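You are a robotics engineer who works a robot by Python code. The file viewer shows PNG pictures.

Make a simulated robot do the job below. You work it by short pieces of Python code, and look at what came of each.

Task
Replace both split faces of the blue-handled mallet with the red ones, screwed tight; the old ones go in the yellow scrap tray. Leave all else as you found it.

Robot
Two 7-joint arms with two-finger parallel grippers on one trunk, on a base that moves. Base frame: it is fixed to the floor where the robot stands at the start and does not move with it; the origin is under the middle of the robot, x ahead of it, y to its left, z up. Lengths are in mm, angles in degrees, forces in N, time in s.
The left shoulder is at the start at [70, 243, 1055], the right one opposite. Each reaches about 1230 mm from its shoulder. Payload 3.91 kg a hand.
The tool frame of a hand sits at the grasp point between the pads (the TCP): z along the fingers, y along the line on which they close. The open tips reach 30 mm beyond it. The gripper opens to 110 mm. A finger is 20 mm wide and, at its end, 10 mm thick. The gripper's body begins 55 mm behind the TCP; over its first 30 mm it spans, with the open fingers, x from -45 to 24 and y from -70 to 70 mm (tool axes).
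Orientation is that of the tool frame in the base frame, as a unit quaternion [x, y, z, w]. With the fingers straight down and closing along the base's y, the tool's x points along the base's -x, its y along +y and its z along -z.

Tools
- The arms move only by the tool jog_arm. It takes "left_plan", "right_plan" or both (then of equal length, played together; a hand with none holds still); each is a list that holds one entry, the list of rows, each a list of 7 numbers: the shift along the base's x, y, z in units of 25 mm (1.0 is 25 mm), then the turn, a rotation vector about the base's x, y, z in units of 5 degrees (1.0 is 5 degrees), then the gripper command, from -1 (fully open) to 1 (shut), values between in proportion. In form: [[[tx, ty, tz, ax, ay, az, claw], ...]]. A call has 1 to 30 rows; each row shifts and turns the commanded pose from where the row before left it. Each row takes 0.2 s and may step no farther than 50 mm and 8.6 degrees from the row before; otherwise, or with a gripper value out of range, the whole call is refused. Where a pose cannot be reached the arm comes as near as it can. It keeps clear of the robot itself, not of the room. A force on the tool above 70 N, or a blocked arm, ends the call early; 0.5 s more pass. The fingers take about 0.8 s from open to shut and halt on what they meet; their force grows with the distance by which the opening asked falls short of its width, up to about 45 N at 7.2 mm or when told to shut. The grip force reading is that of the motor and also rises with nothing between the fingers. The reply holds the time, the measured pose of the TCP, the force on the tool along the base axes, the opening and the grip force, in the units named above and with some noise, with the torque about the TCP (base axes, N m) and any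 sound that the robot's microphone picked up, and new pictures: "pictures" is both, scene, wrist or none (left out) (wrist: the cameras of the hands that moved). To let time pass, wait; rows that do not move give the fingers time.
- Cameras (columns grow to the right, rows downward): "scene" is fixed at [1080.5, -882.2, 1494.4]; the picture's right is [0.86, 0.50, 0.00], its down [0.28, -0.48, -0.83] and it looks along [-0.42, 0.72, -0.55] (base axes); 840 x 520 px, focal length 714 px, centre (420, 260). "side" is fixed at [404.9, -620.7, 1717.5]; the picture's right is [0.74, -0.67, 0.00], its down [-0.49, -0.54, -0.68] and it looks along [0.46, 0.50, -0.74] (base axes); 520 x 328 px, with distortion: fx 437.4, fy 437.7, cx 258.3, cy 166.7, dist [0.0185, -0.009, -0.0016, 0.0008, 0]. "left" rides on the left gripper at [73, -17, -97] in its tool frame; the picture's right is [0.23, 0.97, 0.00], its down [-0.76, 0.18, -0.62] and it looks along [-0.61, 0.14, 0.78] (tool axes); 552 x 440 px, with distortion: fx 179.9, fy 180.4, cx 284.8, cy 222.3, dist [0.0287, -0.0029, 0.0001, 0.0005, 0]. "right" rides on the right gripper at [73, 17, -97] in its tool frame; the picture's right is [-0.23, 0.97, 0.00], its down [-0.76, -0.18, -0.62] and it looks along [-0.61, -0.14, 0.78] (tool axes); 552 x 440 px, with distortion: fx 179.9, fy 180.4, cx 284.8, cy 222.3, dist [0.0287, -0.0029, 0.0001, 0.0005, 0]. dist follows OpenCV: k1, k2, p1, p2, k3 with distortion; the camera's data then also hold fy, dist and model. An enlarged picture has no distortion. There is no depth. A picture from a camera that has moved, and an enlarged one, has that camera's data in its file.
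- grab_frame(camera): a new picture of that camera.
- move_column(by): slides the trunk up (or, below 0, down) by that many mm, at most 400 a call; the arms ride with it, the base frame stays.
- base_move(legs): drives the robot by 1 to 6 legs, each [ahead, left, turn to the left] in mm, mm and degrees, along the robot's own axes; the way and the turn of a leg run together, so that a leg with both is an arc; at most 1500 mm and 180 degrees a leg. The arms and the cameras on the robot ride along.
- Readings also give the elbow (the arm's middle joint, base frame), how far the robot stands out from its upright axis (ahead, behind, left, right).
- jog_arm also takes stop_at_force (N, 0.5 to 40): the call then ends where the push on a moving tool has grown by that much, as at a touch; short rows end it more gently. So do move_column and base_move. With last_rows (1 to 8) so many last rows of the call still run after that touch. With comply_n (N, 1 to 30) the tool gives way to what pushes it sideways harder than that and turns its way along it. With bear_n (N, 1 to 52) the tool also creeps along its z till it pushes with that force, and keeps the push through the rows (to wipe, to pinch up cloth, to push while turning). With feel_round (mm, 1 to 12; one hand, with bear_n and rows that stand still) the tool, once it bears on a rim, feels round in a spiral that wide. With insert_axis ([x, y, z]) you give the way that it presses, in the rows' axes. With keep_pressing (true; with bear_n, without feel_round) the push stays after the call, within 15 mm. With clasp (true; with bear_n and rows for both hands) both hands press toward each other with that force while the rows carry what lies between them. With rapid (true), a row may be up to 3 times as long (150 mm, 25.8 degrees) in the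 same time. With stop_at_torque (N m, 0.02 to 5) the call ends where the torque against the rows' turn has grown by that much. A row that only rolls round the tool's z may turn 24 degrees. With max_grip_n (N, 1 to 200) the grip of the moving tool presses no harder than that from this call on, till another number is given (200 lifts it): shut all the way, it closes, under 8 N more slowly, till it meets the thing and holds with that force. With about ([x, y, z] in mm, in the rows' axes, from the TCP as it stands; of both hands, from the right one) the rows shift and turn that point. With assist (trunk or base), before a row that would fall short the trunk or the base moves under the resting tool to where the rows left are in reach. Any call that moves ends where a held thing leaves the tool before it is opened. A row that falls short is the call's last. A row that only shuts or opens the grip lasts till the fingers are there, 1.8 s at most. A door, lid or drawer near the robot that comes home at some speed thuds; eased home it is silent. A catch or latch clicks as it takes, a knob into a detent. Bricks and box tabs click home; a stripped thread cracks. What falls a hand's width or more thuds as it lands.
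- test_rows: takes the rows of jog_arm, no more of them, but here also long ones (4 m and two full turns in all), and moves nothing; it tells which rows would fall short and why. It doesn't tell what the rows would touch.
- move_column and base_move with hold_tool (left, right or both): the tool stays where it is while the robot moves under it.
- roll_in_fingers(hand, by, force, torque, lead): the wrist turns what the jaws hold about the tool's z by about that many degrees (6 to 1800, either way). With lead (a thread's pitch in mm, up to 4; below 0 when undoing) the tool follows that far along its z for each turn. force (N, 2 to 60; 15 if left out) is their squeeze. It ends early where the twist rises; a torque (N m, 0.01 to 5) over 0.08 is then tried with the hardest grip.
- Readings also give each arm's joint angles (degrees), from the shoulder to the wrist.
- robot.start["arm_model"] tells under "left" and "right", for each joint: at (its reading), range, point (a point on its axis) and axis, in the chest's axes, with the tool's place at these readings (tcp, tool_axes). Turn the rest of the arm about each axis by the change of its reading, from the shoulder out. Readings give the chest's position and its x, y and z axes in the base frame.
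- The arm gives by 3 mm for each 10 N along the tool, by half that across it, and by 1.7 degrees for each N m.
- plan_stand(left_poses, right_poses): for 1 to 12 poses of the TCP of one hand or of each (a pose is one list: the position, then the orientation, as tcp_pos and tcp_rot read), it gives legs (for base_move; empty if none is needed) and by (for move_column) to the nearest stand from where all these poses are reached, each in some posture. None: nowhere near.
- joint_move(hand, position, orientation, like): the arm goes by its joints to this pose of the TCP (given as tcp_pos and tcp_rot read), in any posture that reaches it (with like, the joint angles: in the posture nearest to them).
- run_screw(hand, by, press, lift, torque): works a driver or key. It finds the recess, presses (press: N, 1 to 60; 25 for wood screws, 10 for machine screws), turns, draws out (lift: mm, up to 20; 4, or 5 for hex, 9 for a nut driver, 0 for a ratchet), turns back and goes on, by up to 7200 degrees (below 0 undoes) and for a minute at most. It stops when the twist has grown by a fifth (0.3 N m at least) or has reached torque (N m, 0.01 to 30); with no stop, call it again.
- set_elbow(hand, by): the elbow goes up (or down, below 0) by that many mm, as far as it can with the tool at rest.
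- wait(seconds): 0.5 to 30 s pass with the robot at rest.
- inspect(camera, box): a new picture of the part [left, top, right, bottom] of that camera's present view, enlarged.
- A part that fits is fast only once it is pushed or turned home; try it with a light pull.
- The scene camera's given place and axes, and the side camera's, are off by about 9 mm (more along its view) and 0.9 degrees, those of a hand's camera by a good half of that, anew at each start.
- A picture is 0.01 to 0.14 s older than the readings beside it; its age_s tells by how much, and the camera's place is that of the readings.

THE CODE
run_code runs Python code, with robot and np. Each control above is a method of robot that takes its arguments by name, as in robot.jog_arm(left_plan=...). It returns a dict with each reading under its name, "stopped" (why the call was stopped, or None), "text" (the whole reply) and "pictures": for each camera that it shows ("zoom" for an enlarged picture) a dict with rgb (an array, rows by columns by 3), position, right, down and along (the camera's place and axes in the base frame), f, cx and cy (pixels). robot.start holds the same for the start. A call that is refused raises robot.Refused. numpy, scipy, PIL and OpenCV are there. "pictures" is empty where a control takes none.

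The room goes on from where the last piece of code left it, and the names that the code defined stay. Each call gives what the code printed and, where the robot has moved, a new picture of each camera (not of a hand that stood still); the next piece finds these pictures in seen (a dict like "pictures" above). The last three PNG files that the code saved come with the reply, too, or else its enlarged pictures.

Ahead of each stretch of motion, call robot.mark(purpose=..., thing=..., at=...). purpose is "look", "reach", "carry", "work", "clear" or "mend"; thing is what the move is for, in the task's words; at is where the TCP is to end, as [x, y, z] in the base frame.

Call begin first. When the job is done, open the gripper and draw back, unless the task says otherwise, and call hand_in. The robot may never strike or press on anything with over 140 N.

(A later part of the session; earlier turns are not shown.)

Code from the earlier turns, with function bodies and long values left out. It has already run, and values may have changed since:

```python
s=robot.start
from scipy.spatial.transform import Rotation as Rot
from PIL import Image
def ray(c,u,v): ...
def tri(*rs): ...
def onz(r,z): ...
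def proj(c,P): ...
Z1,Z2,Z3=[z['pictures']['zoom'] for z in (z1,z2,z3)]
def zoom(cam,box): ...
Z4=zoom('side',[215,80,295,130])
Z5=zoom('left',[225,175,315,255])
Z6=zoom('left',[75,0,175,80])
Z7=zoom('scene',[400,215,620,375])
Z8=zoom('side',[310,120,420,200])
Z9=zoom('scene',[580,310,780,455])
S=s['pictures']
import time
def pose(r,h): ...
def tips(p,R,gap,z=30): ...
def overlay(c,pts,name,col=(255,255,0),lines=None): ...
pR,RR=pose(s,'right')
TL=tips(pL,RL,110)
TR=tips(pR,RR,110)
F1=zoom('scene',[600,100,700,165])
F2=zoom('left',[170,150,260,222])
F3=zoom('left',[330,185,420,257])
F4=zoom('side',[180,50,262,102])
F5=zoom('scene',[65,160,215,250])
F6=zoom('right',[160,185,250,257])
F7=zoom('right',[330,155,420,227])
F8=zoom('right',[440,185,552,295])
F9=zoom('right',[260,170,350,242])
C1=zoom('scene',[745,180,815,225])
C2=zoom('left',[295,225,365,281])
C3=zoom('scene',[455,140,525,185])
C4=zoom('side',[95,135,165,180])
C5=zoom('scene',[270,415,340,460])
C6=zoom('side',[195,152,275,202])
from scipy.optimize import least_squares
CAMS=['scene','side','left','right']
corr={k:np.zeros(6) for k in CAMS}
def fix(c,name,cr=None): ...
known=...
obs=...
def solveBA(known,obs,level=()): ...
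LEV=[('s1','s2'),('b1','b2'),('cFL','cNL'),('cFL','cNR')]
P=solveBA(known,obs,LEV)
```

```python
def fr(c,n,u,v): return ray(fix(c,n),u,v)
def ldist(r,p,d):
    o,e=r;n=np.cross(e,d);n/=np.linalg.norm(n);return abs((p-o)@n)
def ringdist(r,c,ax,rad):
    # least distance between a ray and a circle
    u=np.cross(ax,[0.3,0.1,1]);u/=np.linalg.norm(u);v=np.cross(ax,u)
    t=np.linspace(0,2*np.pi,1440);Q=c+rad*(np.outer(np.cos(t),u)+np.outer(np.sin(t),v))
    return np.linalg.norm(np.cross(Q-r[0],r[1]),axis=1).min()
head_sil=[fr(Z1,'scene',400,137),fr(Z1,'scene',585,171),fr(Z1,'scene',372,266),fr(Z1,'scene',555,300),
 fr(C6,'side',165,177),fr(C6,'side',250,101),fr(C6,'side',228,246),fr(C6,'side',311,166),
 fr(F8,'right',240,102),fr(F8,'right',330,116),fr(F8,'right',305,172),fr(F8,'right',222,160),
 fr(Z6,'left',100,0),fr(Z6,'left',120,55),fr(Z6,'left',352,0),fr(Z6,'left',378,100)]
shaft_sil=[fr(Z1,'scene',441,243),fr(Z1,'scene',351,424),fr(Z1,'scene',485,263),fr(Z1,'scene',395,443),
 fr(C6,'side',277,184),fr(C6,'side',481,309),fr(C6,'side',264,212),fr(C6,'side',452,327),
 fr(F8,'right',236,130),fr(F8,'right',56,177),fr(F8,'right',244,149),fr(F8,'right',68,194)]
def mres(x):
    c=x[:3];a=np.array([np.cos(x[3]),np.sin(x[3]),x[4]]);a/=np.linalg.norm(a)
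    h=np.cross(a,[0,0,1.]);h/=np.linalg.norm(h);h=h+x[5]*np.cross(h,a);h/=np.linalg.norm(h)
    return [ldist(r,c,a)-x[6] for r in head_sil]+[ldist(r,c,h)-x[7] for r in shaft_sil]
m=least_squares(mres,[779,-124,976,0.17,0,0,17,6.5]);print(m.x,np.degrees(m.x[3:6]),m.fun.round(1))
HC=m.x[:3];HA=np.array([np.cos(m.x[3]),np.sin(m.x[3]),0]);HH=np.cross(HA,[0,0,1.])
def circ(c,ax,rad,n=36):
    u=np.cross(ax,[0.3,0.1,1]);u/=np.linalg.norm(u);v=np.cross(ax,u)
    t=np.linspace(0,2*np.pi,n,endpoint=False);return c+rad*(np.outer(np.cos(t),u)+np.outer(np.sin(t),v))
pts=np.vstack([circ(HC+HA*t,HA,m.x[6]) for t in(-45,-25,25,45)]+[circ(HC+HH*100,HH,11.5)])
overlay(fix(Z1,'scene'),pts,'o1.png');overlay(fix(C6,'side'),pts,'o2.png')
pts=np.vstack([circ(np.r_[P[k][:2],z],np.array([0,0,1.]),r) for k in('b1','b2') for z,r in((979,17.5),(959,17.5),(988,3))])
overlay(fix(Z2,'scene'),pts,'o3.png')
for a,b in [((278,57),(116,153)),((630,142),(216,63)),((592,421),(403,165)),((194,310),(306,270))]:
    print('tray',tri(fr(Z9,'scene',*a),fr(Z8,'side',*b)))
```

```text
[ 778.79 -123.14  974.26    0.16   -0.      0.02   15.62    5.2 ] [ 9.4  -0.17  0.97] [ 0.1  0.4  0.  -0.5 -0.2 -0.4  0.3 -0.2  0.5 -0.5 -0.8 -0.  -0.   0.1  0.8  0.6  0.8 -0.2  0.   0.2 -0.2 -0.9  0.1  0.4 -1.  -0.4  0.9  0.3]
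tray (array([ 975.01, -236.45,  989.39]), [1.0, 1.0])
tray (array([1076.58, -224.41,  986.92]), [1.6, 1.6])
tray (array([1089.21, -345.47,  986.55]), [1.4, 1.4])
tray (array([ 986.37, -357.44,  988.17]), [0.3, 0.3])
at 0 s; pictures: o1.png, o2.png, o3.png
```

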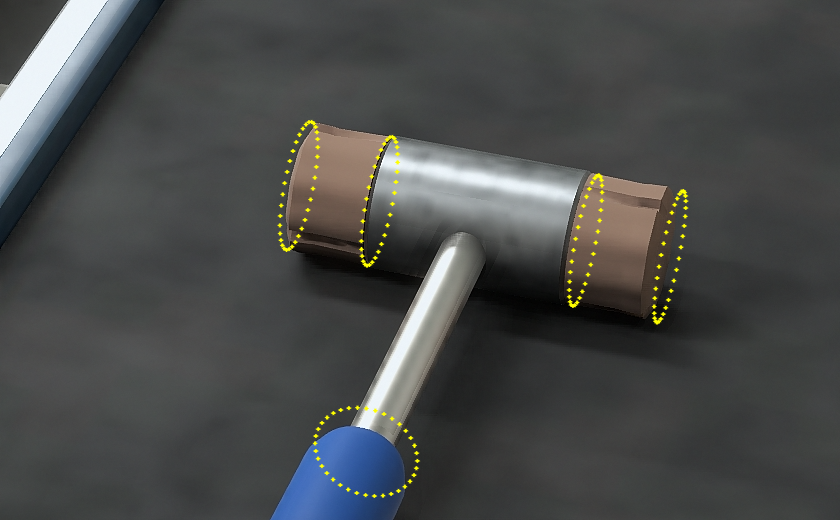

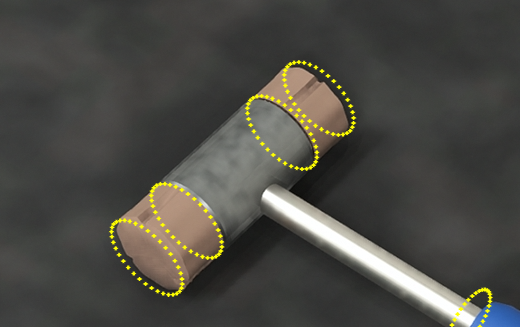

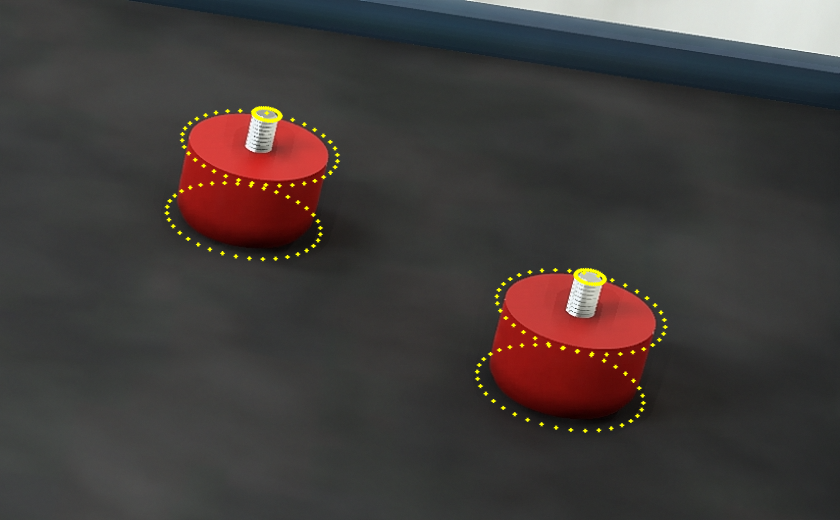

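```python
AM=s['arm_model']
def fk(h,q,chest_p=np.array([7.6,-1.6,1054.4]),chest_R=np.eye(3),full=False):
    m=AM[h];R=np.eye(3);t=np.zeros(3);pts=[];axs=[]
    for i in range(7):
        a=np.array(m['axis'][i],float);a/=np.linalg.norm(a);p=np.array(m['point'][i])
        pts.append(R@p+t);axs.append(R@a)
        Ri=Rot.from_rotvec(a*np.radians(q[i]-m['at'][i])).as_matrix()
        t=t+R@(p-Ri@p);R=R@Ri
    P_=chest_R@(R@np.array(m['tcp'])+t)+chest_p
    T=chest_R@R@np.array(m['tool_axes']).T
    if full: return P_,T,np.array(pts)@chest_R.T+chest_p,np.array(axs)@chest_R.T
    return P_,T
def ikstep(h,q,p,R,cp,n=40,w=0.05):
    q=np.array(q,float);rg=np.array(AM[h]['range']);mid=rg.mean(1);half=(rg[:,1]-rg[:,0])/2
    Rm=R.as_matrix()
    for it in range(n):
        P_,T,pts,axs=fk(h,q,cp,full=True)
        e=np.r_[(p-P_)/300,Rot.from_matrix(Rm@T.T).as_rotvec()]
        J=np.vstack([np.cross(axs,P_-pts).T/300,axs.T])
        Ji=J.T@np.linalg.inv(J@J.T+1e-4*np.eye(6))
        u=(q-mid)/half
        dq=Ji@e+(np.eye(7)-Ji@J)@(-w*u**5*(1 if it<n-8 else 0))
        q=np.clip(q+np.degrees(np.clip(dq,-.3,.3)),rg[:,0]+1,rg[:,1]-1)
    P_,T,pts,_=fk(h,q,cp,full=True)
    return q,np.linalg.norm(P_-p),np.degrees(Rot.from_matrix(Rm@T.T).magnitude()),pts
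def mk(z,x):
    z=np.array(z,float);z/=np.linalg.norm(z);x=np.array(x,float);x=x-z*(x@z);x/=np.linalg.norm(x)
    return Rot.from_matrix(np.c_[x,np.cross(z,x),z])
def az(a): return np.array([np.cos(np.radians(a)),np.sin(np.radians(a)),0])
UP=np.array([0,0,1.])
def path(p0,R0,p1,R1,n):
    d=(R1*R0.inv()).as_rotvec()
    return [(p0+(p1-p0)*k/n,Rot.from_rotvec(d*k/n)*R0) for k in range(1,n+1)]
def sim(h,q,wps,cp,lab=None):
    P_,T=fk(h,q,cp);cur=(P_,Rot.from_matrix(T))
    for i,(p,R) in enumerate(wps):
        worst=0
        for pp,RR_ in path(*cur,p,R,8):
            q,e,ea,pts=ikstep(h,q,pp,RR_,cp,n=16);worst=max(worst,e+ea)
        cur=(p,R);print(h,lab[i] if lab else i,q.round(0),'err %.1f'%worst,'elbow',pts[3].round(0),'wrist',pts[5].round(0))
    return q
T_=np.radians(42);LG=40;ZG=21
Rpick=mk(-UP*np.cos(T_)-HH*np.sin(T_),-HH*np.cos(T_)+UP*np.sin(T_))
Gp=HC+HH*LG
ppick=Gp-Rpick.apply([0,0,ZG])
headR=Rpick.inv().apply(HC-ppick);print(ppick,headR)
def Rhold(psi,up): return mk(az(psi),az(psi+90*up))
def at(R,pt,loc): return np.array(pt,float)-R.apply(loc)
W=np.array([830,-70,1130.])
def Ldown(a): return mk(-UP,az(a))
def Lside(a,tilt=30): return mk(az(a)*np.cos(np.radians(tilt))-UP*np.sin(np.radians(tilt)),UP)
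for dz in(150,280):
    cp=np.array([7.6,-1.6,1054.4+dz]);print('trunk',dz)
    psi=45
    wps=[(ppick,Rpick),(at(Rhold(psi,1),W,headR),Rhold(psi,1)),(at(mk(az(psi),UP),W,headR),mk(az(psi),UP)),(at(Rhold(psi,-1),W,headR),Rhold(psi,-1)),(at(Rhold(psi-40,-1),W,headR),Rhold(psi-40,-1)),(at(Rhold(psi+40,-1),W,headR),Rhold(psi+40,-1))]
    sim('right',s['right_joint angles'],wps,cp,['pick','A','mid','B','B-40','B+40'])
    wps=[(W+[0,0,55],Ldown(-50)),(np.array([1030,-280,1020.]),Ldown(-45)),(at(Lside(-45),[947,54,972],[0,0,22]),Lside(-45)),(at(Lside(-120),W-[0,0,35],[0,0,22]),Lside(-120)),(at(Lside(-20),W-[0,0,35],[0,0,22]),Lside(-20)),(at(Lside(-45),[1026,16,972],[0,0,22]),Lside(-45))]
    sim('left',s['left_joint angles'],wps,cp,['top','tray','red1','ins0','ins1','red2'])
```

```text
[ 787.63 -176.47  989.87] [29.73 -0.   47.77]
trunk 150
right pick [-65. 138.  45.  97. 157. -47.  94.] err 10.1 elbow [ 460. -581. 1365.] wrist [ 809. -302. 1140.]
right A [-55. 140.  33. 115. 123.  40.  76.] err 1.2 elbow [ 435. -571. 1433.] wrist [ 683. -259. 1130.]
right mid [-65. 135.  45. 118. 128.  36. 152.] err 0.0 elbow [ 440. -607. 1356.] wrist [ 662. -238. 1100.]
right B [-65. 124.  79. 130. 160.  34. 171.] err 333.0 elbow [ 370. -670. 1343.] wrist [ 558. -206. 1343.]
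right B-40 [-65. 144.  75. 131. 163.  96. 171.] err 332.7 elbow [ 486. -531. 1396.] wrist [ 522.  -41. 1299.]
right B+40 [-65. 121.  86. 112. 163. -28. 168.] err 639.6 elbow [ 350. -685. 1339.] wrist [ 657. -306. 1451.]
left top [108.  16. -99.  81. -72.  89.  13.] err 0.0 elbow [ 573.  359. 1368.] wrist [ 830.  -70. 1375.]
left tray [  92.  -22. -105.    3.  -73.   90.  -15.] err 114.1 elbow [ 557.    8. 1218.] wrist [1024. -169. 1242.]
left red1 [ -65.  -22. -146.    3. -163. -114.  171.] err 2051.9 elbow [-390.   22. 1021.] wrist [-807. -161.  813.]
left ins0 [ -65.  -22. -146.    3. -163. -114.  171.] err 1809.9 elbow [-390.   22. 1021.] wrist [-807. -161.  813.]
left ins1 [ -65.  -22. -146.    3. -163. -114.  171.] err 1730.3 elbow [-390.   22. 1021.] wrist [-807. -161.  813.]
left red2 [ -65.  -22. -146.    3. -163. -114.  171.] err 1893.7 elbow [-390.   22. 1021.] wrist [-807. -161.  813.]
trunk 280
right pick [-65. 143.  38.  94. 163. -39.  80.] err 106.1 elbow [ 484. -547. 1503.] wrist [ 822. -301. 1228.]
right A [-65. 145.  30. 111. 119.  50.  75.] err 116.2 elbow [ 491. -538. 1503.] wrist [ 685. -259. 1135.]
right mid [-65. 146.  29. 113. 122.  55. 162.] err 42.3 elbow [ 497. -528. 1505.] wrist [ 671. -250. 1127.]
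right B [-65. 127.  67. 129. 142.  44. 171.] err 390.4 elbow [ 392. -653. 1476.] wrist [ 583. -199. 1386.]
right B-40 [-65. 146.  67. 128. 163. 100. 171.] err 382.2 elbow [ 497. -514. 1525.] wrist [ 550.  -42. 1367.]
right B+40 [-53. 146.  -4. 112.  92.  67. 171.] err 616.6 elbow [ 446. -545. 1579.] wrist [ 620. -492. 1113.]
left top [ 99.  17. -99.  84. -80.  85.  16.] err 0.0 elbow [ 591.  368. 1414.] wrist [ 830.  -70. 1375.]
left tray [ 100.   -5. -108.   21.  -76.   67.   -1.] err 422.7 elbow [ 597.  164. 1424.] wrist [1062.  -17. 1468.]
left red1 [ 101.   27. -138.   89.  -45.  -13.  -27.] err 388.6 elbow [ 559.  464. 1403.] wrist [ 817.  184. 1078.]
left ins0 [ 74.  24. -78.  74. -47.  75. -80.] err 0.0 elbow [ 559.  434. 1204.] wrist [ 922.   89. 1201.]
left ins1 [  65.   29.  -76.  111. -162.   68.   65.] err 0.0 elbow [ 520.  470. 1138.] wrist [ 657.   -7. 1201.]
left red2 [  75.   29.  -94.   75. -107.   16.    8.] err 0.0 elbow [ 542.  475. 1206.] wrist [ 896.  146. 1078.]
at 0 s; pictures: none, as the robot has not moved
```

```python
for uv in[(140,182),(60,235),(10,275),(195,228),(280,205),(60,100),(10,50)]:
    print(uv,onz(fr(S['right'],'right',*uv),0))
rng=np.random.default_rng(0)
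def margin(h,q):
    rg=np.array(AM[h]['range']);return np.minimum(q-rg[:,0],rg[:,1]-q)
def tobase(b,p,R):
    Rb=Rot.from_euler('z',b[2],degrees=True)
    return Rb.inv().apply(np.array(p)-[b[0],b[1],0]),Rb.inv()*R
def track(h,q,wps,b,dz,n=5):
    cp=np.array([7.6,-1.6,1054.4+dz]);out=[];cur=None;mm=999;worst=0
    for p,R in wps:
        tgt=tobase(b,p,R)
        seq=[tgt] if cur is None else path(*cur,*tgt,n)
        for pp,RR_ in seq:
            q,e,ea,pts=ikstep(h,q,pp,RR_,cp,n=(60 if cur is None else 13),w=0.1);worst=max(worst,e+ea);mm=min(mm,margin(h,q).min())
        cur=tgt;Rb=Rot.from_euler('z',b[2],degrees=True)
        out.append((q.copy(),Rb.apply(pts[3])+[b[0],b[1],0],Rb.apply(pts[5])+[b[0],b[1],0]))
    return out,mm,worst
def show(out,lab):
    for l,(q,e,w) in zip(lab,out): print('  %-6s'%l,q.round(0),'elbow',e.round(0),'wrist',w.round(0))
b=(80,-150,0);W=np.array([830,-170,1130.])
for dz in(100,200):
  for mid in(1,-1):
    psi=45;Rm=mk(az(psi),UP*mid)
    wps=[(ppick,Rpick),(at(Rhold(psi,1),W,headR),Rhold(psi,1)),(at(Rm,W,headR),Rm),(at(Rhold(psi,-1),W,headR),Rhold(psi,-1)),(at(Rhold(psi-30,-1),W,headR),Rhold(psi-30,-1)),(at(Rhold(psi+40,-1),W,headR),Rhold(psi+40,-1))]
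    for q0 in([70,60,-60,100,-90,50,0],[70,60,-60,100,90,-50,0],[70,60,60,100,90,-50,0],[70,60,60,100,-90,50,0]):
        out,mm,w=track('right',q0,wps,b,dz)
        print(dz,mid,q0,'margin %.0f err %.1f'%(mm,w))
        if w<5: show(out,['pick','A','mid','B','B-30','B+40'])
```

```text
(140, 182) [  832.53 -1704.82     0.  ]
(60, 235) [ 1143.15 -2780.12     0.  ]
(10, 275) [ 1510.58 -3853.15     0.  ]
(195, 228) [ 1338.29 -1542.45     0.  ]
(280, 205) [1265.02 -715.72    0.  ]
(60, 100) [  298.75 -1780.11     0.  ]
(10, 50) [   83.61 -1816.26     0.  ]
100 1 [70, 60, -60, 100, -90, 50, 0] margin 1 err 103.2
100 1 [70, 60, -60, 100, 90, -50, 0] margin 1 err 536.5
100 1 [70, 60, 60, 100, 90, -50, 0] margin 1 err 737.5
100 1 [70, 60, 60, 100, -90, 50, 0] margin 1 err 103.1
100 -1 [70, 60, -60, 100, -90, 50, 0] margin 1 err 91.0
100 -1 [70, 60, -60, 100, 90, -50, 0] margin 10 err 0.0
  pick   [ 86.  44. -89. 109. 115. -56. 137.] elbow [ 564. -739. 1134.] wrist [ 808. -302. 1131.]
  A      [ 62.  52. -60. 126.  21. -28. 146.] elbow [ 475. -797. 1005.] wrist [ 683. -359. 1130.]
  mid    [ 82.  54. -81. 129.   7. -30.  81.] elbow [ 493. -808. 1120.] wrist [ 662. -338. 1160.]
  B      [  99.   52. -104.  131.  -13.  -35.   16.] elbow [ 508. -793. 1208.] wrist [ 641. -317. 1130.]
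  B-30   [ 92.  39. -96. 133.  -3. -79.   5.] elbow [ 593. -702. 1172.] wrist [ 593. -203. 1130.]
  B+40   [ 79.  55. -80. 114. -12.  27.   8.] elbow [ 488. -810. 1103.] wrist [ 780. -404. 1130.]
100 -1 [70, 60, 60, 100, 90, -50, 0] margin 1 err 737.5
100 -1 [70, 60, 60, 100, -90, 50, 0] margin 1 err 91.0
200 1 [70, 60, -60, 100, -90, 50, 0] margin 1 err 37.7
200 1 [70, 60, -60, 100, 90, -50, 0] margin 1 err 411.2
200 1 [70, 60, 60, 100, 90, -50, 0] margin 1 err 856.9
200 1 [70, 60, 60, 100, -90, 50, 0] margin 1 err 37.7
200 -1 [70, 60, -60, 100, -90, 50, 0] margin 1 err 133.9
200 -1 [70, 60, -60, 100, 90, -50, 0] margin 12 err 0.0
  pick   [ 74.  43. -84. 107. 106. -56. 135.] elbow [ 555. -733. 1149.] wrist [ 808. -302. 1131.]
  A      [ 46.  49. -53. 125.  16. -24. 139.] elbow [ 437. -779. 1011.] wrist [ 683. -359. 1130.]
  mid    [ 66.  53. -75. 128.  -4. -28.  80.] elbow [ 477. -802. 1126.] wrist [ 662. -338. 1160.]
  B      [  84.   52. -100.  129.  -25.  -35.   16.] elbow [ 510. -793. 1214.] wrist [ 641. -317. 1130.]
  B-30   [ 76.  39. -92. 131. -15. -78.   1.] elbow [ 579. -703. 1151.] wrist [ 593. -203. 1130.]
  B+40   [ 59.  51. -65. 112. -29.  30.  13.] elbow [ 468. -794. 1085.] wrist [ 780. -404. 1130.]
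200 -1 [70, 60, 60, 100, 90, -50, 0] margin 1 err 856.9
200 -1 [70, 60, 60, 100, -90, 50, 0] margin 1 err 133.9
at 0 s; pictures: none, as the robot has not moved
```

```python
R1=np.array([946.8,54.0,979.0]);R2=np.array([1026.1,16.0,979.0]);TAB=959.0
TRAY=np.array([1032,-291,987.])
def Ltilt(a,t): return mk(az(a)*np.sin(np.radians(t))-UP*np.cos(np.radians(t)),az(a)*np.cos(np.radians(t))+UP*np.sin(np.radians(t)))
def evalstand(b,dz,W,verbose=True):
    psi=60;Rm=mk(az(psi),-UP)
    wr=[(ppick,Rpick)]+[(at(R,W,headR),R) for R in(Rhold(psi,1),Rm,Rhold(psi,-1),Rhold(105,-1),Rhold(psi,-1),Rm,Rhold(105,1),Rhold(30,1))]
    o1,m1,e1=track('right',[70,60,-60,100,90,-50,0],wr,b,dz,n=3)
    wl=[(W+[0,0,55],Ldown(-50)),(at(Ltilt(-40,35),[1020,-265,975],[0,0,22]),Ltilt(-40,35)),(at(Lside(-70),R1-[0,0,6],[0,0,22]),Lside(-70)),(at(Lside(-135),W-[0,0,30],[0,0,22]),Lside(-135)),(at(Lside(-45),W-[0,0,30],[0,0,22]),Lside(-45)),(at(Lside(-60),R2-[0,0,6],[0,0,22]),Lside(-60))]
    o2,m2,e2=track('left',s['left_joint angles'],wl,b,dz,n=3)
    print(b,dz,W,'R margin %.0f err %.1f'%(m1,e1),'L margin %.0f err %.1f'%(m2,e2))
    if verbose:
        show(o1,['pick','A','mid','B','B105','B','mid','A105','A30']);show(o2,['top','tray','red1','ins0','ins1','red2'])
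t0=time.time()
evalstand((0,0,0),150,np.array([800,-120,1110.]))
evalstand((100,-130,0),200,np.array([830,-150,1110.]))
evalstand((130,-60,0),200,np.array([830,-120,1110.]))
print(time.time()-t0)
```

```text
(0, 0, 0) 150 [ 800. -120. 1110.] R margin 19 err 0.0 L margin 22 err 0.0
  pick   [ 74.  50. -76.  97. 116. -69. 120.] elbow [ 432. -632. 1114.] wrist [ 808. -302. 1131.]
  A      [ 44.  52. -42. 111. 112. -23.  49.] elbow [ 338. -651.  975.] wrist [ 707. -341. 1110.]
  mid    [ 37.  45. -29. 115.  95. -33. -27.] elbow [ 337. -611.  915.] wrist [ 681. -326. 1140.]
  B      [  32.   43.  -26.  118.   90.  -33. -116.] elbow [ 315. -597.  880.] wrist [ 655. -311. 1110.]
  B105   [  41.   27.  -17.   92.  127.  -86. -147.] elbow [ 414. -480.  864.] wrist [ 833. -357. 1110.]
  B      [  27.   32.  -15.  118.   84.  -46. -117.] elbow [ 313. -518.  810.] wrist [ 655. -311. 1110.]
  mid    [ 29.  26.  -9. 115.  83. -54. -28.] elbow [ 343. -473.  801.] wrist [ 681. -326. 1140.]
  A105   [ 46.  24. -20.  82. 125. -89.  30.] elbow [ 455. -450.  888.] wrist [ 890. -342. 1110.]
  A30    [ 23.  22. -11. 125.  35. -48.  93.] elbow [ 299. -442.  759.] wrist [ 609. -265. 1110.]
  top    [ 109.   13. -101.   83.  -70.   86.   17.] elbow [ 577.  327. 1375.] wrist [ 800. -120. 1355.]
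  tray   [  90.   -1. -100.   54.  -95.   49.   19.] elbow [ 609.  195. 1207.] wrist [ 927. -187. 1149.]
  red1   [ 73.  38. -77.  84. -67.  39. -43.] elbow [ 500.  548. 1081.] wrist [ 884.  226. 1079.]
  ins0   [ 78.  17. -73.  71. -45.  90. -79.] elbow [ 588.  369. 1113.] wrist [ 930.   10. 1186.]
  ins1   [  76.   30.  -76.  112. -137.   52.   44.] elbow [ 542.  486. 1098.] wrist [ 670.   10. 1186.]
  red2   [ 75.  30. -78.  74. -76.  35. -32.] elbow [ 540.  484. 1085.] wrist [ 934.  175. 1079.]
(100, -130, 0) 200 [ 830. -150. 1110.] R margin 13 err 0.0 L margin 20 err 0.0
  pick   [ 75.  46. -85. 110. 107. -55. 135.] elbow [ 558. -735. 1158.] wrist [ 808. -302. 1131.]
  A      [ 58.  55. -70. 120.  49.  -4. 112.] elbow [ 467. -792. 1091.] wrist [ 737. -371. 1110.]
  mid    [ 65.  56. -75. 124.   8.  -7.  67.] elbow [ 477. -798. 1127.] wrist [ 711. -356. 1140.]
  B      [ 71.  56. -87. 126. -35. -11.  20.] elbow [ 486. -798. 1154.] wrist [ 685. -341. 1110.]
  B105   [ 51.  44. -54. 103. -32.  59.  14.] elbow [ 504. -725. 1020.] wrist [ 863. -387. 1110.]
  B      [ 81.  56. -99. 126. -52. -16.  40.] elbow [ 500. -796. 1204.] wrist [ 685. -341. 1110.]
  mid    [ 69.  56. -80. 124. -12.  -7.  89.] elbow [ 481. -800. 1147.] wrist [ 711. -356. 1140.]
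  A105   [ 102.   39. -124.   94.   26.   60.  149.] elbow [ 601. -690. 1329.] wrist [ 920. -372. 1110.]
  A30    [ 24.  31. -33. 131.   7. -44. 123.] elbow [ 392. -636.  840.] wrist [ 639. -295. 1110.]
  top    [ 106.   26. -100.  101.  -76.   85.   23.] elbow [ 653.  317. 1392.] wrist [ 830. -150. 1355.]
  tray   [  89.   18. -100.   84. -109.   49.   35.] elbow [ 694.  247. 1239.] wrist [ 927. -187. 1149.]
  red1   [ 66.  54. -77.  97. -61.  37. -51.] elbow [ 490.  531. 1125.] wrist [ 884.  226. 1079.]
  ins0   [ 74.  31. -75.  87. -45.  86. -80.] elbow [ 637.  359. 1136.] wrist [ 960.  -20. 1186.]
  ins1   [  65.   42.  -71.  124. -140.   52.   42.] elbow [ 561.  451. 1091.] wrist [ 700.  -20. 1186.]
  red2   [ 69.  47. -78.  90. -74.  31. -36.] elbow [ 542.  483. 1119.] wrist [ 934.  175. 1079.]
(130, -60, 0) 200 [ 830. -120. 1110.] R margin 9 err 0.0 L margin 17 err 0.0
  pick   [ 74.  54. -85. 115. 109. -56. 131.] elbow [ 533. -718. 1167.] wrist [ 808. -302. 1131.]
  A      [ 59.  61. -71. 123.  58.  -1. 105.] elbow [ 458. -756. 1116.] wrist [ 737. -341. 1110.]
  mid    [ 61.  61. -72. 128.  15.  -5.  60.] elbow [ 460. -759. 1130.] wrist [ 711. -326. 1140.]
  B      [ 64.  61. -79. 130. -30.  -8.  13.] elbow [ 463. -759. 1137.] wrist [ 685. -311. 1110.]
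  B105   [ 51.  50. -56. 107. -27.  58.  10.] elbow [ 502. -698. 1047.] wrist [ 863. -357. 1110.]
  B      [ 70.  62. -86. 130. -45. -10.  29.] elbow [ 471. -760. 1162.] wrist [ 685. -311. 1110.]
  mid    [ 64.  62. -75. 128.  -1.  -4.  77.] elbow [ 462. -760. 1140.] wrist [ 711. -326. 1140.]
  A105   [ 105.   43. -128.   98.   26.   61.  147.] elbow [ 603. -651. 1344.] wrist [ 920. -342. 1110.]
  A30    [ 21.  38. -31. 135.   8. -42. 127.] elbow [ 389. -620.  862.] wrist [ 639. -265. 1110.]
  top    [ 107.   22. -101.  103.  -75.   83.   28.] elbow [ 690.  358. 1406.] wrist [ 830. -120. 1355.]
  tray   [  90.   12. -102.   84. -111.   49.   42.] elbow [ 735.  264. 1252.] wrist [ 927. -187. 1149.]
  red1   [ 70.  52. -84. 103. -69.  30. -41.] elbow [ 542.  587. 1139.] wrist [ 884.  226. 1079.]
  ins0   [ 74.  29. -75.  91. -45.  82. -77.] elbow [ 673.  417. 1132.] wrist [ 960.   10. 1186.]
  ins1   [  65.   38.  -71.  127. -144.   57.   46.] elbow [ 610.  490. 1077.] wrist [ 700.   10. 1186.]
  red2   [ 72.  45. -85.  95. -85.  26. -21.] elbow [ 593.  537. 1136.] wrist [ 934.  175. 1079.]
2.609449863433838
at 0 s; pictures: none, as the robot has not moved
```

```python
from scipy.interpolate import PchipInterpolator
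from scipy.spatial.transform import RotationSpline
ST=dict(s)   # latest readings
GR={'left':-1.0,'right':-1.0}
KEYS=['t','stopped']
def upd(r,hands=('left','right'),quiet=False):
    ST.update({k:v for k,v in r.items() if k not in('pictures',)})
    if quiet: return r
    print('t',r.get('t'),'stopped:',r.get('stopped'))
    for h in hands:
        if h+'_tcp_pos' in r:
            p,R=pose(r,h)
            print(' ',h,p,'z',R.apply([0,0,1]).round(3).tolist(),'x',R.apply([1,0,0]).round(3).tolist(),'F',r[h+'_contact_force'],'M',r[h+'_moment'],'gap',r[h+'_finger_gap'],'gf',r[h+'_grip_force'])
            print('      q',r[h+'_joint angles'],'elbow',r[h+'_elbow'])
    ex={k:v for k,v in r.items() if k not in s and k not in('pictures','text')}
    if ex: print('  extra',ex)
    return r
def g(gap): return float(np.clip(1-gap/55,-1,1))
def curve(keys,m=400):
    # keys: [(p,R,gap)], smooth curve through them; returns dense samples and their cost in rows
    ps=np.array([k[0] for k in keys],float);Rs=Rot.concatenate([k[1] for k in keys]);gs=np.array([k[2] for k in keys],float)
    d=[max(np.linalg.norm(ps[i+1]-ps[i])/40,np.degrees((Rs[i+1]*Rs[i].inv()).magnitude())/7.5,0.3) for i in range(len(keys)-1)]
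    t=np.r_[0,np.cumsum(d)];u=np.linspace(0,t[-1],m)
    if len(keys)==2:
        Pp=ps[0]+np.outer(u/t[-1],ps[1]-ps[0])
    else: Pp=PchipInterpolator(t,ps)(u)
    from scipy.spatial.transform import Slerp
    RRs=Slerp(t,Rs)(np.clip(u,0,t[-1]));G=np.interp(u,t,gs)
    return Pp,RRs,G
def plan(keys,v=40,w=7.5,n=None,ease=True):
    Pp,RRs,G=curve(keys)
    c=np.r_[0,np.cumsum(np.maximum(np.maximum(np.linalg.norm(np.diff(Pp,axis=0),axis=1)/v,np.degrees((RRs[1:]*RRs[:-1].inv()).magnitude())/w),1e-4))]
    need=int(np.ceil(c[-1]+(1.4 if ease else 0)))
    if n is None or n<need: n=max(need,1)
    wts=np.ones(n)
    if ease and n>=3: wts[0]=0.55;wts[-1]=0.35;wts[-2]=0.8
    f=np.cumsum(wts)/wts.sum()*c[-1];idx=np.interp(f,c,np.arange(len(c)))
    out=[]
    for i in idx:
        i0=min(int(i),len(c)-2);a=i-i0
        out.append((Pp[i0]*(1-a)+Pp[i0+1]*a,Rot.from_rotvec(a*(RRs[i0+1]*RRs[i0].inv()).as_rotvec())*RRs[i0],G[i0]*(1-a)+G[i0+1]*a))
    return out
def rows(start,seq):
    p,R=start[:2];out=[]
    for pp,RR_,gap in seq:
        out.append([float(x) for x in np.r_[(pp-p)/25,np.degrees((RR_*R.inv()).as_rotvec())/5,g(gap)]]);p,R=pp,RR_
    return out
def cur(h): return pose(ST,h)
pre=ppick-Rpick.apply([0,0,110])
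cp=np.array([7.6,-1.6,1204.4])
qpre,e,ea,_=ikstep('right',[74,50,-76,97,116,-69,120],pre,Rpick,cp);print(pre,qpre,e,ea)
q0=np.array(s['right_joint angles'])
for f in np.linspace(0,1,11):
    P_,T,pts,_=fk('right',q0+(qpre-q0)*f,cp,full=True);print(P_.round(0),T[:,2].round(2),'elbow',pts[3].round(0))
# could plain rows do it?
k=[(pR+[0,0,0],RR,110),(pre,Rpick,60),(ppick,Rpick,30)]
print(robot.test_rows(right_plan=[rows(k[0],plan(k))])['text'])
```

```text
[ 799.65 -249.08 1071.61] [ 76.98  53.63 -71.69  94.12 119.92 -77.58 118.08] 1.1718571004216928e-13 1.014827080412182e-14
[ 522. -506. 1348.] [ 0.02 -0.01 -1.  ] elbow [  73. -719. 1461.]
[ 527. -551. 1317.] [ 0.05  0.13 -0.99] elbow [  58. -746. 1403.]
[ 539. -579. 1277.] [ 0.08  0.26 -0.96] elbow [  56. -765. 1342.]
[ 560. -590. 1233.] [ 0.1   0.38 -0.92] elbow [  70. -777. 1283.]
[ 590. -583. 1189.] [ 0.11  0.49 -0.87] elbow [  97. -782. 1229.]
[ 626. -558. 1150.] [ 0.09  0.57 -0.81] elbow [ 136. -778. 1183.]
[ 666. -516. 1118.] [ 0.07  0.64 -0.77] elbow [ 184. -767. 1148.]
[ 706. -460. 1094.] [ 0.03  0.68 -0.73] elbow [ 239. -749. 1126.]
[ 744. -394. 1080.] [-0.02  0.7  -0.72] elbow [ 298. -724. 1117.]
[ 775. -322. 1073.] [-0.07  0.69 -0.72] elbow [ 357. -693. 1123.]
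[ 800. -249. 1072.] [-0.11  0.66 -0.74] elbow [ 412. -656. 1143.]
every row is in reach
at 0 s; pictures: scene, side
```

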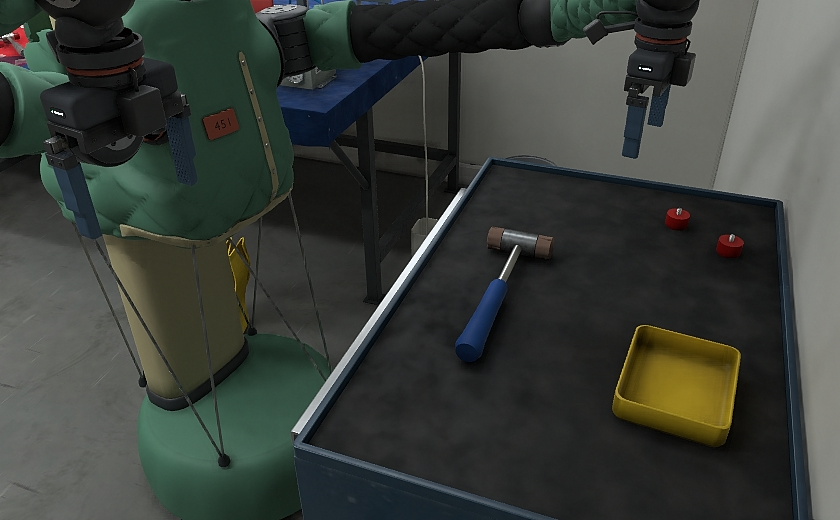

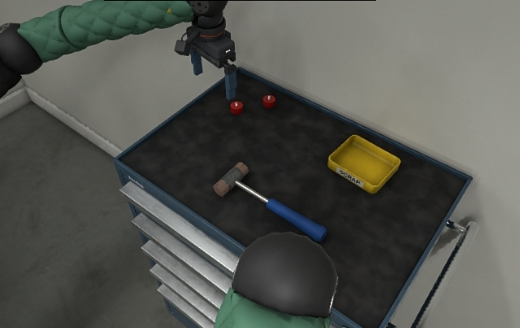

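```python
robot.mark(purpose='reach',thing='blue-handled mallet',at=ppick.tolist())
upd(robot.move_column(by=150))
r=upd(robot.joint_move(hand='right',position=pre.tolist(),orientation=Rpick.as_quat().tolist(),like=qpre.tolist()))
print(r['text'])
```

```text
t 2.4 stopped: None
  left [ 880.    47.8 1261.1] z [-0.002, 0.004, -1.0] x [-1.0, -0.0, 0.002] F [-0.8, -0.3, 0.2] M [0.0, -0.01, -0.04] gap 110.1 gf 0.0
      q [97.2, 22.7, -72.8, 77.4, -87.9, 110.6, -124.0] elbow [574.8, 420.8, 1278.4]
  right [ 535.5 -512.5 1335.7] z [0.0, 0.0, -1.0] x [-1.0, 0.0, 0.0] F [-0.3, 0.5, -0.9] M [-0.01, -0.02, 0.03] gap 109.8 gf 0.1
      q [6.8, 116.6, 14.2, 115.5, 122.9, -95.9, 29.1] elbow [77.5, -723.3, 1459.7]
t 8.3 stopped: None
  left [ 879.8   49.2 1262.2] z [-0.002, 0.004, -1.0] x [-1.0, -0.0, 0.002] F [0.5, 0.1, 0.9] M [-0.01, 0.0, -0.01] gap 110.1 gf 0.0
      q [97.1, 22.9, -72.7, 78.1, -88.0, 110.7, -123.5] elbow [578.0, 423.1, 1283.7]
  right [ 799.9 -249.7 1071.5] z [-0.115, 0.663, -0.74] x [-0.125, 0.729, 0.673] F [-0.6, 0.3, -0.1] M [-0.01, -0.01, 0.03] gap 109.8 gf 0.0
      q [75.3, 54.1, -68.0, 96.5, 118.3, -78.4, 120.0] elbow [407.7, -658.6, 1134.2]
t: 8.3
left_tcp_pos: [879.8, 49.2, 1262.2]
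left_tcp_rot: [0.0, 1.0, 0.002, -0.001]
left_contact_force: [0.5, 0.1, 0.9]
left_moment: [-0.01, 0.0, -0.01]
left_finger_gap: 110.1
left_grip_force: 0.0
left_joint angles: [97.1, 22.9, -72.7, 78.1, -88.0, 110.7, -123.5]
left_elbow: [578.0, 423.1, 1283.7]
right_tcp_pos: [799.9, -249.7, 1071.5]
right_tcp_rot: [0.601, 0.713, 0.232, -0.276]
right_contact_force: [-0.6, 0.3, -0.1]
right_moment: [-0.01, -0.01, 0.03]
right_finger_gap: 109.8
right_grip_force: 0.0
right_joint angles: [75.3, 54.1, -68.0, 96.5, 118.3, -78.4, 120.0]
right_elbow: [407.7, -658.6, 1134.2]
trunk travel left (down, up): [-650.0, 290.0]
robot x, y, heading: [-1.2, 0.7, 0.2]
stands out: [943.0, 270.0, 513.0, 757.0]
chest position: [13.7, -2.9, 1206.8]
chest axes: [[0.9999, 0.0001, -0.011], [0.0, 1.0, 0.0022], [0.011, -0.0022, 0.9999]]
at 8 s; pictures: scene, right, left, side
```

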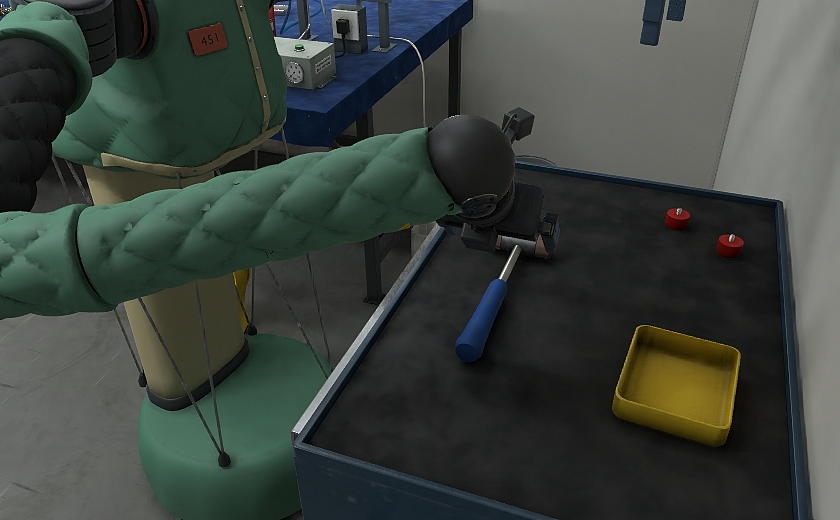

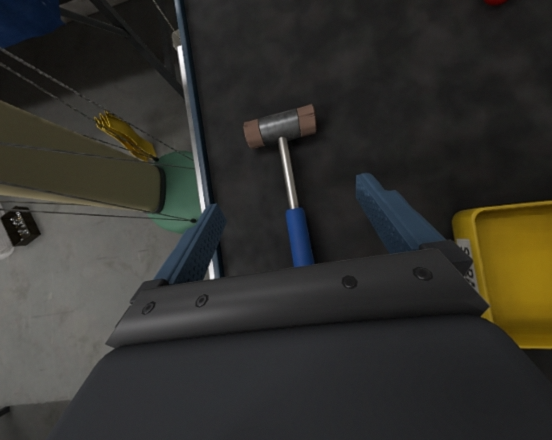

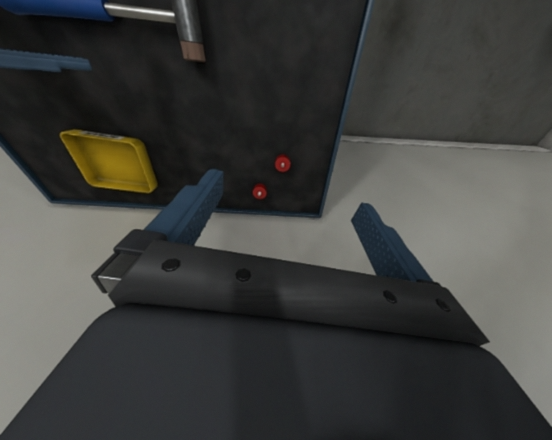

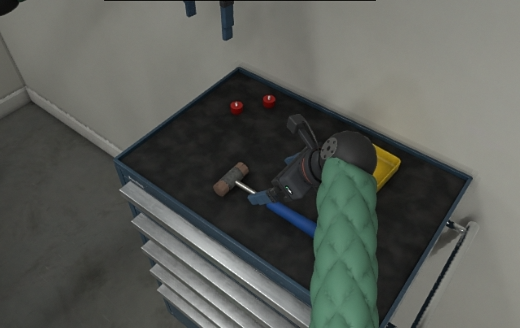

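```python
def malletpts(c,a,h,faces=(1,-1)):
    ts=[-23.5,23.5]+[42.5*f for f in faces]
    out=[circ(c+a*t,a,16,48) for t in ts]
    out+=[np.array([c+h*t+a*sg*5.25 for t in np.arange(20,103,6)]) for sg in(1,-1)]
    return np.vstack(out)
A1=zoom('right',[225,95,345,220])
overlay(fix(A1,'right'),malletpts(HC,HA,HH),'o1.png')
A2=zoom('left',[245,145,305,210])
overlay(fix(A2,'left'),np.vstack([circ(R1,UP,16),circ(R2,UP,16),R1+[0,0,9],R2+[0,0,9]]),'o2.png')
Image.fromarray(A1['rgb']).save('o3.png')
```

```text
at 8 s; pictures: o1.png, o2.png, o3.png
```

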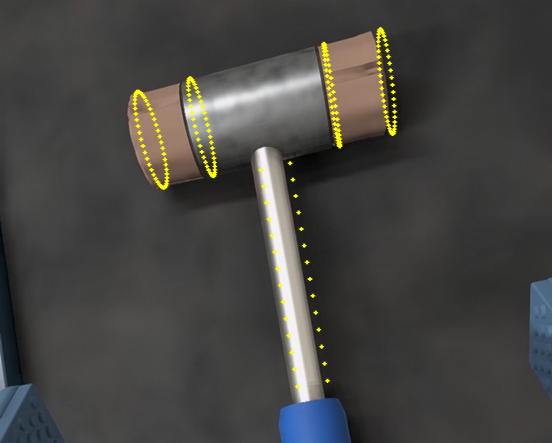

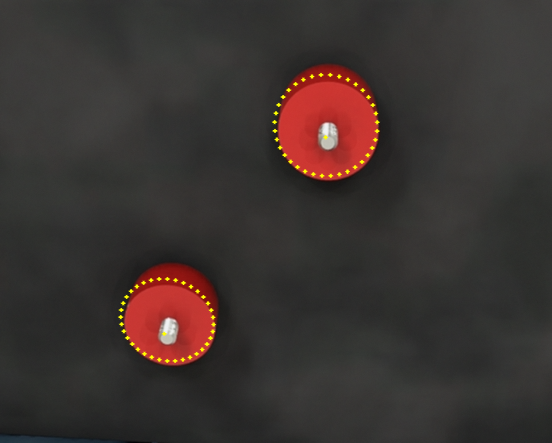

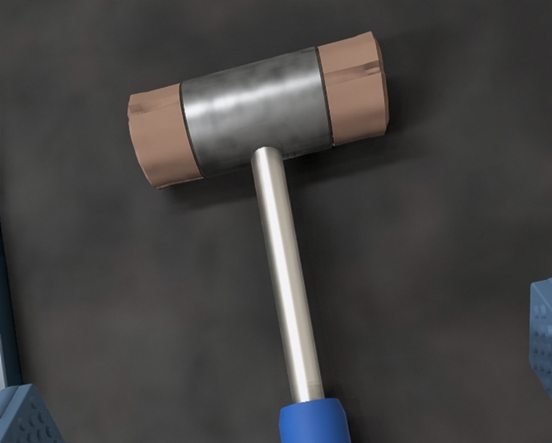

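```python
hs2=[fr(A1,'right',184,81),fr(A1,'right',314,47),fr(A1,'right',206,177),fr(A1,'right',329,147)]
ss2=[fr(A1,'right',252,160),fr(A1,'right',291,401),fr(A1,'right',282,158),fr(A1,'right',324,398)]
def mres2(x):
    c=x[:3];a=np.array([np.cos(x[3]),np.sin(x[3]),0]);h=np.cross(a,UP);h=h+x[5]*np.cross(h,a);h/=np.linalg.norm(h)
    return [ldist(r,c,a)-x[6] for r in head_sil]+[ldist(r,c,h)-x[7] for r in shaft_sil]+[2.5*(ldist(r,c,a)-x[6]) for r in hs2]+[2.5*(ldist(r,c,h)-x[7]) for r in ss2]+[x[4]]
m2=least_squares(mres2,m.x);print(m2.x,np.degrees(m2.x[3:6]),m2.fun.round(1))
```

```text
[ 777.05 -123.63  974.46    0.16   -0.      0.03   15.63    5.32] [ 9.43 -0.    1.73] [ 0.1  0.2 -0.  -0.4 -0.1 -0.3  0.2 -0.2  0.4 -0.5 -0.9  0.  -0.3 -0.3  1.   0.9 -1.2 -2.5  1.8  2.2  1.  -0.4 -1.3 -0.4 -2.  -0.4  1.5  0.  -0.3  0.1  0.6
 -0.3  1.   1.7 -1.5 -0.5 -0. ]
at 8 s; pictures: none, as the robot has not moved
```

```python
def mres3(x):
    c=np.r_[x[:2],974.7];a=np.array([np.cos(x[2]),np.sin(x[2]),0]);h=np.cross(a,UP)
    return [ldist(r,c,a)-x[3] for r in hs2]+[ldist(r,c,h)-x[4] for r in ss2]
m3=least_squares(mres3,[777,-123.6,0.164,15.6,5.3]);print(m3.x,np.degrees(m3.x[2]),m3.fun)
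HC=np.r_[m3.x[:2],974.7];HA=az(np.degrees(m3.x[2]));HH=np.cross(HA,UP)
Rpick=mk(-UP*np.cos(T_)-HH*np.sin(T_),-HH*np.cos(T_)+UP*np.sin(T_))
ppick=HC+HH*LG-Rpick.apply([0,0,ZG]);headR=Rpick.inv().apply(HC-ppick);print(ppick,headR)
print('lowest tip',(ppick+Rpick.apply([-10,0,30]))[2])
robot.mark(purpose='reach',thing='blue-handled mallet',at=ppick.tolist())
k=[(*cur('right'),110),(ppick-Rpick.apply([0,0,25]),Rpick,40),(ppick,Rpick,26)]
sq=plan(k,v=22)
r=upd(robot.jog_arm(right_plan=[rows(k[0],sq)]),['right'])
A3=zoom('right',[215,130,355,245])
overlay(fix(A3,'right'),malletpts(HC,HA,HH),'o1.png')
A4=zoom('side',[200,150,290,215]);Image.fromarray(A4['rgb']).save('o2.png')
```

```text
[ 776.52 -123.93    0.16   15.62    5.43] 9.423950525620304 [-0.09  0.09  0.17 -0.17 -0.25  0.25 -0.13  0.13]
[ 785.37 -177.25  990.31] [29.73  0.   47.77]
lowest tip 961.320390507115
t 10.1 stopped: None
  right [ 785.  -175.7  992.8] z [-0.108, 0.655, -0.748] x [-0.122, 0.738, 0.664] F [-0.1, -0.5, 0.1] M [0.0, 0.0, 0.04] gap 25.7 gf 0.1
      q [72.3, 50.5, -72.1, 99.9, 112.9, -70.5, 123.4] elbow [427.8, -637.1, 1101.5]
  extra {"right joints allow a turn about the tool's z of": [50.0, -300.0]}
at 10 s; pictures: scene, right, side, o1.png, o2.png
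```

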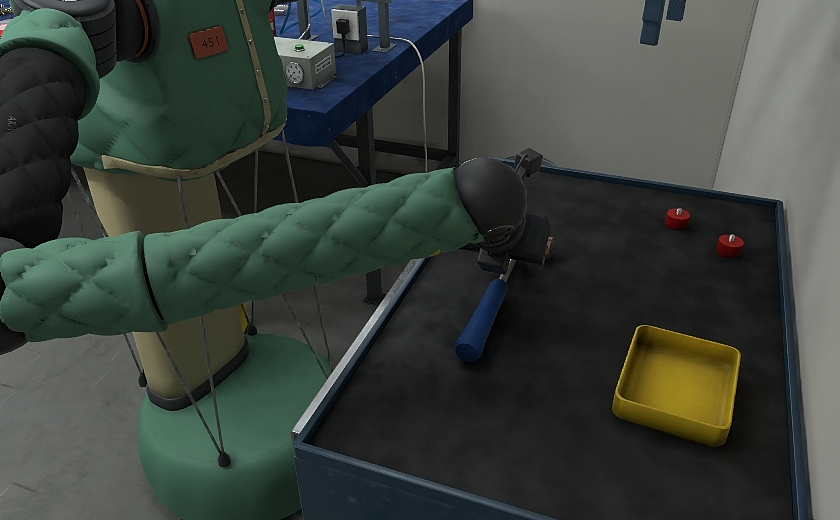

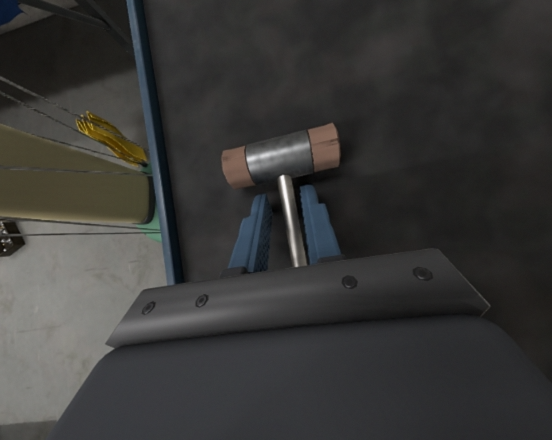

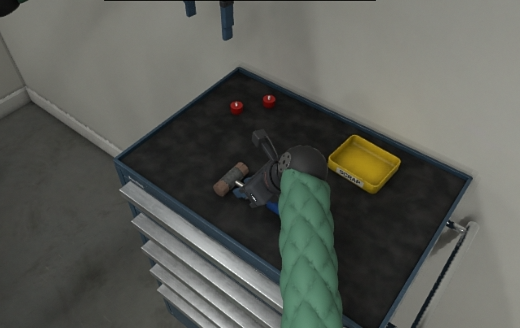

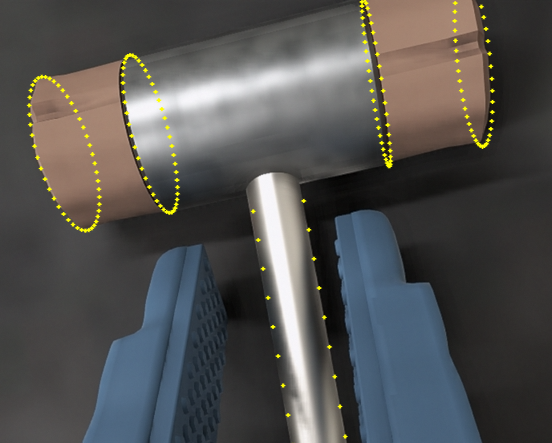

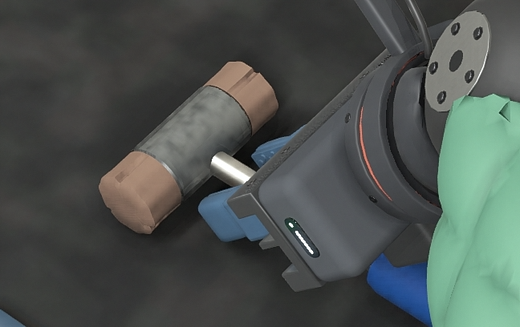

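```python
r=robot.grab_frame(camera='right');print(r.keys(), r['text'][:300]);print(r['pictures']['right']['position'],A3['position'])
p,R=cur('right')
d=np.r_[(ppick-p)*[1,0.5,0.9]/25,0,0,0]
r=upd(robot.jog_arm(right_plan=[[list(d)+[g(20)],[0,0,0,0,0,0,1]]]),['right'])
```

```text
dict_keys(['stopped', 'text', 'taken', 'pictures']) taken
[ 803.  -182.4 1114.6] [ 803.  -182.4 1114.6]
t 10.8 stopped: None
  right [ 784.7 -176.6  991. ] z [-0.11, 0.655, -0.748] x [-0.123, 0.738, 0.664] F [2.1, 0.1, 2.4] M [0.09, 0.03, 0.06] gap 10.2 gf 45.1
      q [72.1, 50.5, -72.1, 99.6, 113.0, -70.6, 122.9] elbow [427.0, -636.0, 1097.3]
  extra {"right joints allow a turn about the tool's z of": [50.0, -300.0]}
at 11 s; pictures: scene, right, side
```

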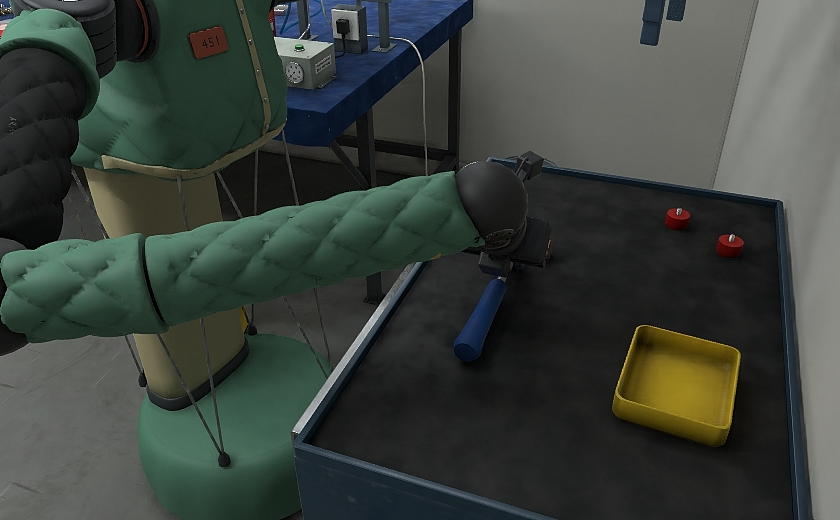

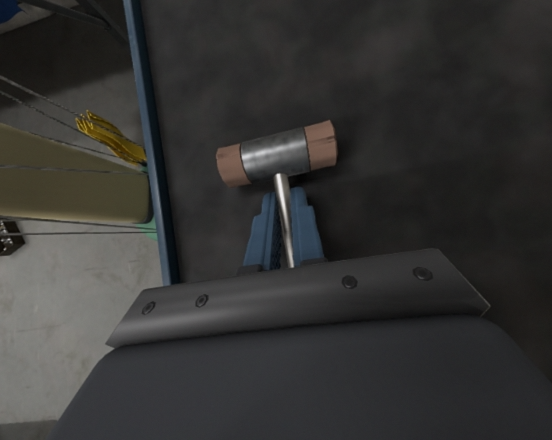

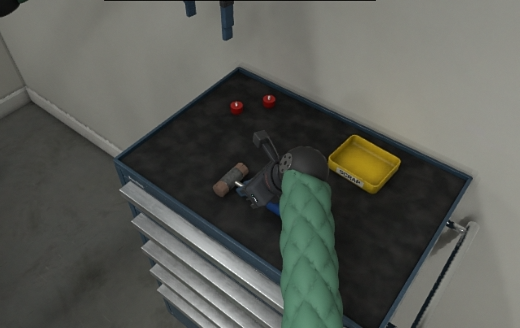

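```python
pg,Rg=cur('right')
A5=zoom('right',[205,105,355,225])
print(A5['position'],pg+Rg.apply([73,17,-97]))
overlay(fix(A5,'right'),np.vstack([malletpts(HC,HA,HH),list(tips(pg,Rg,10.2).values())]),'o1.png')
pa=np.array([785.0,-175.7,992.8])
overlay(fix(A3,'right'),list(tips(pa,Rg,25.7).values()),'o2.png')
A6=zoom('right',[160,185,250,257])
Image.fromarray(A5['rgb']).save('o3.png')
```

```text
[ 804.5 -183.6 1111.4] [ 803.18 -183.42 1111.99]
at 11 s; pictures: o1.png, o2.png, o3.png
```

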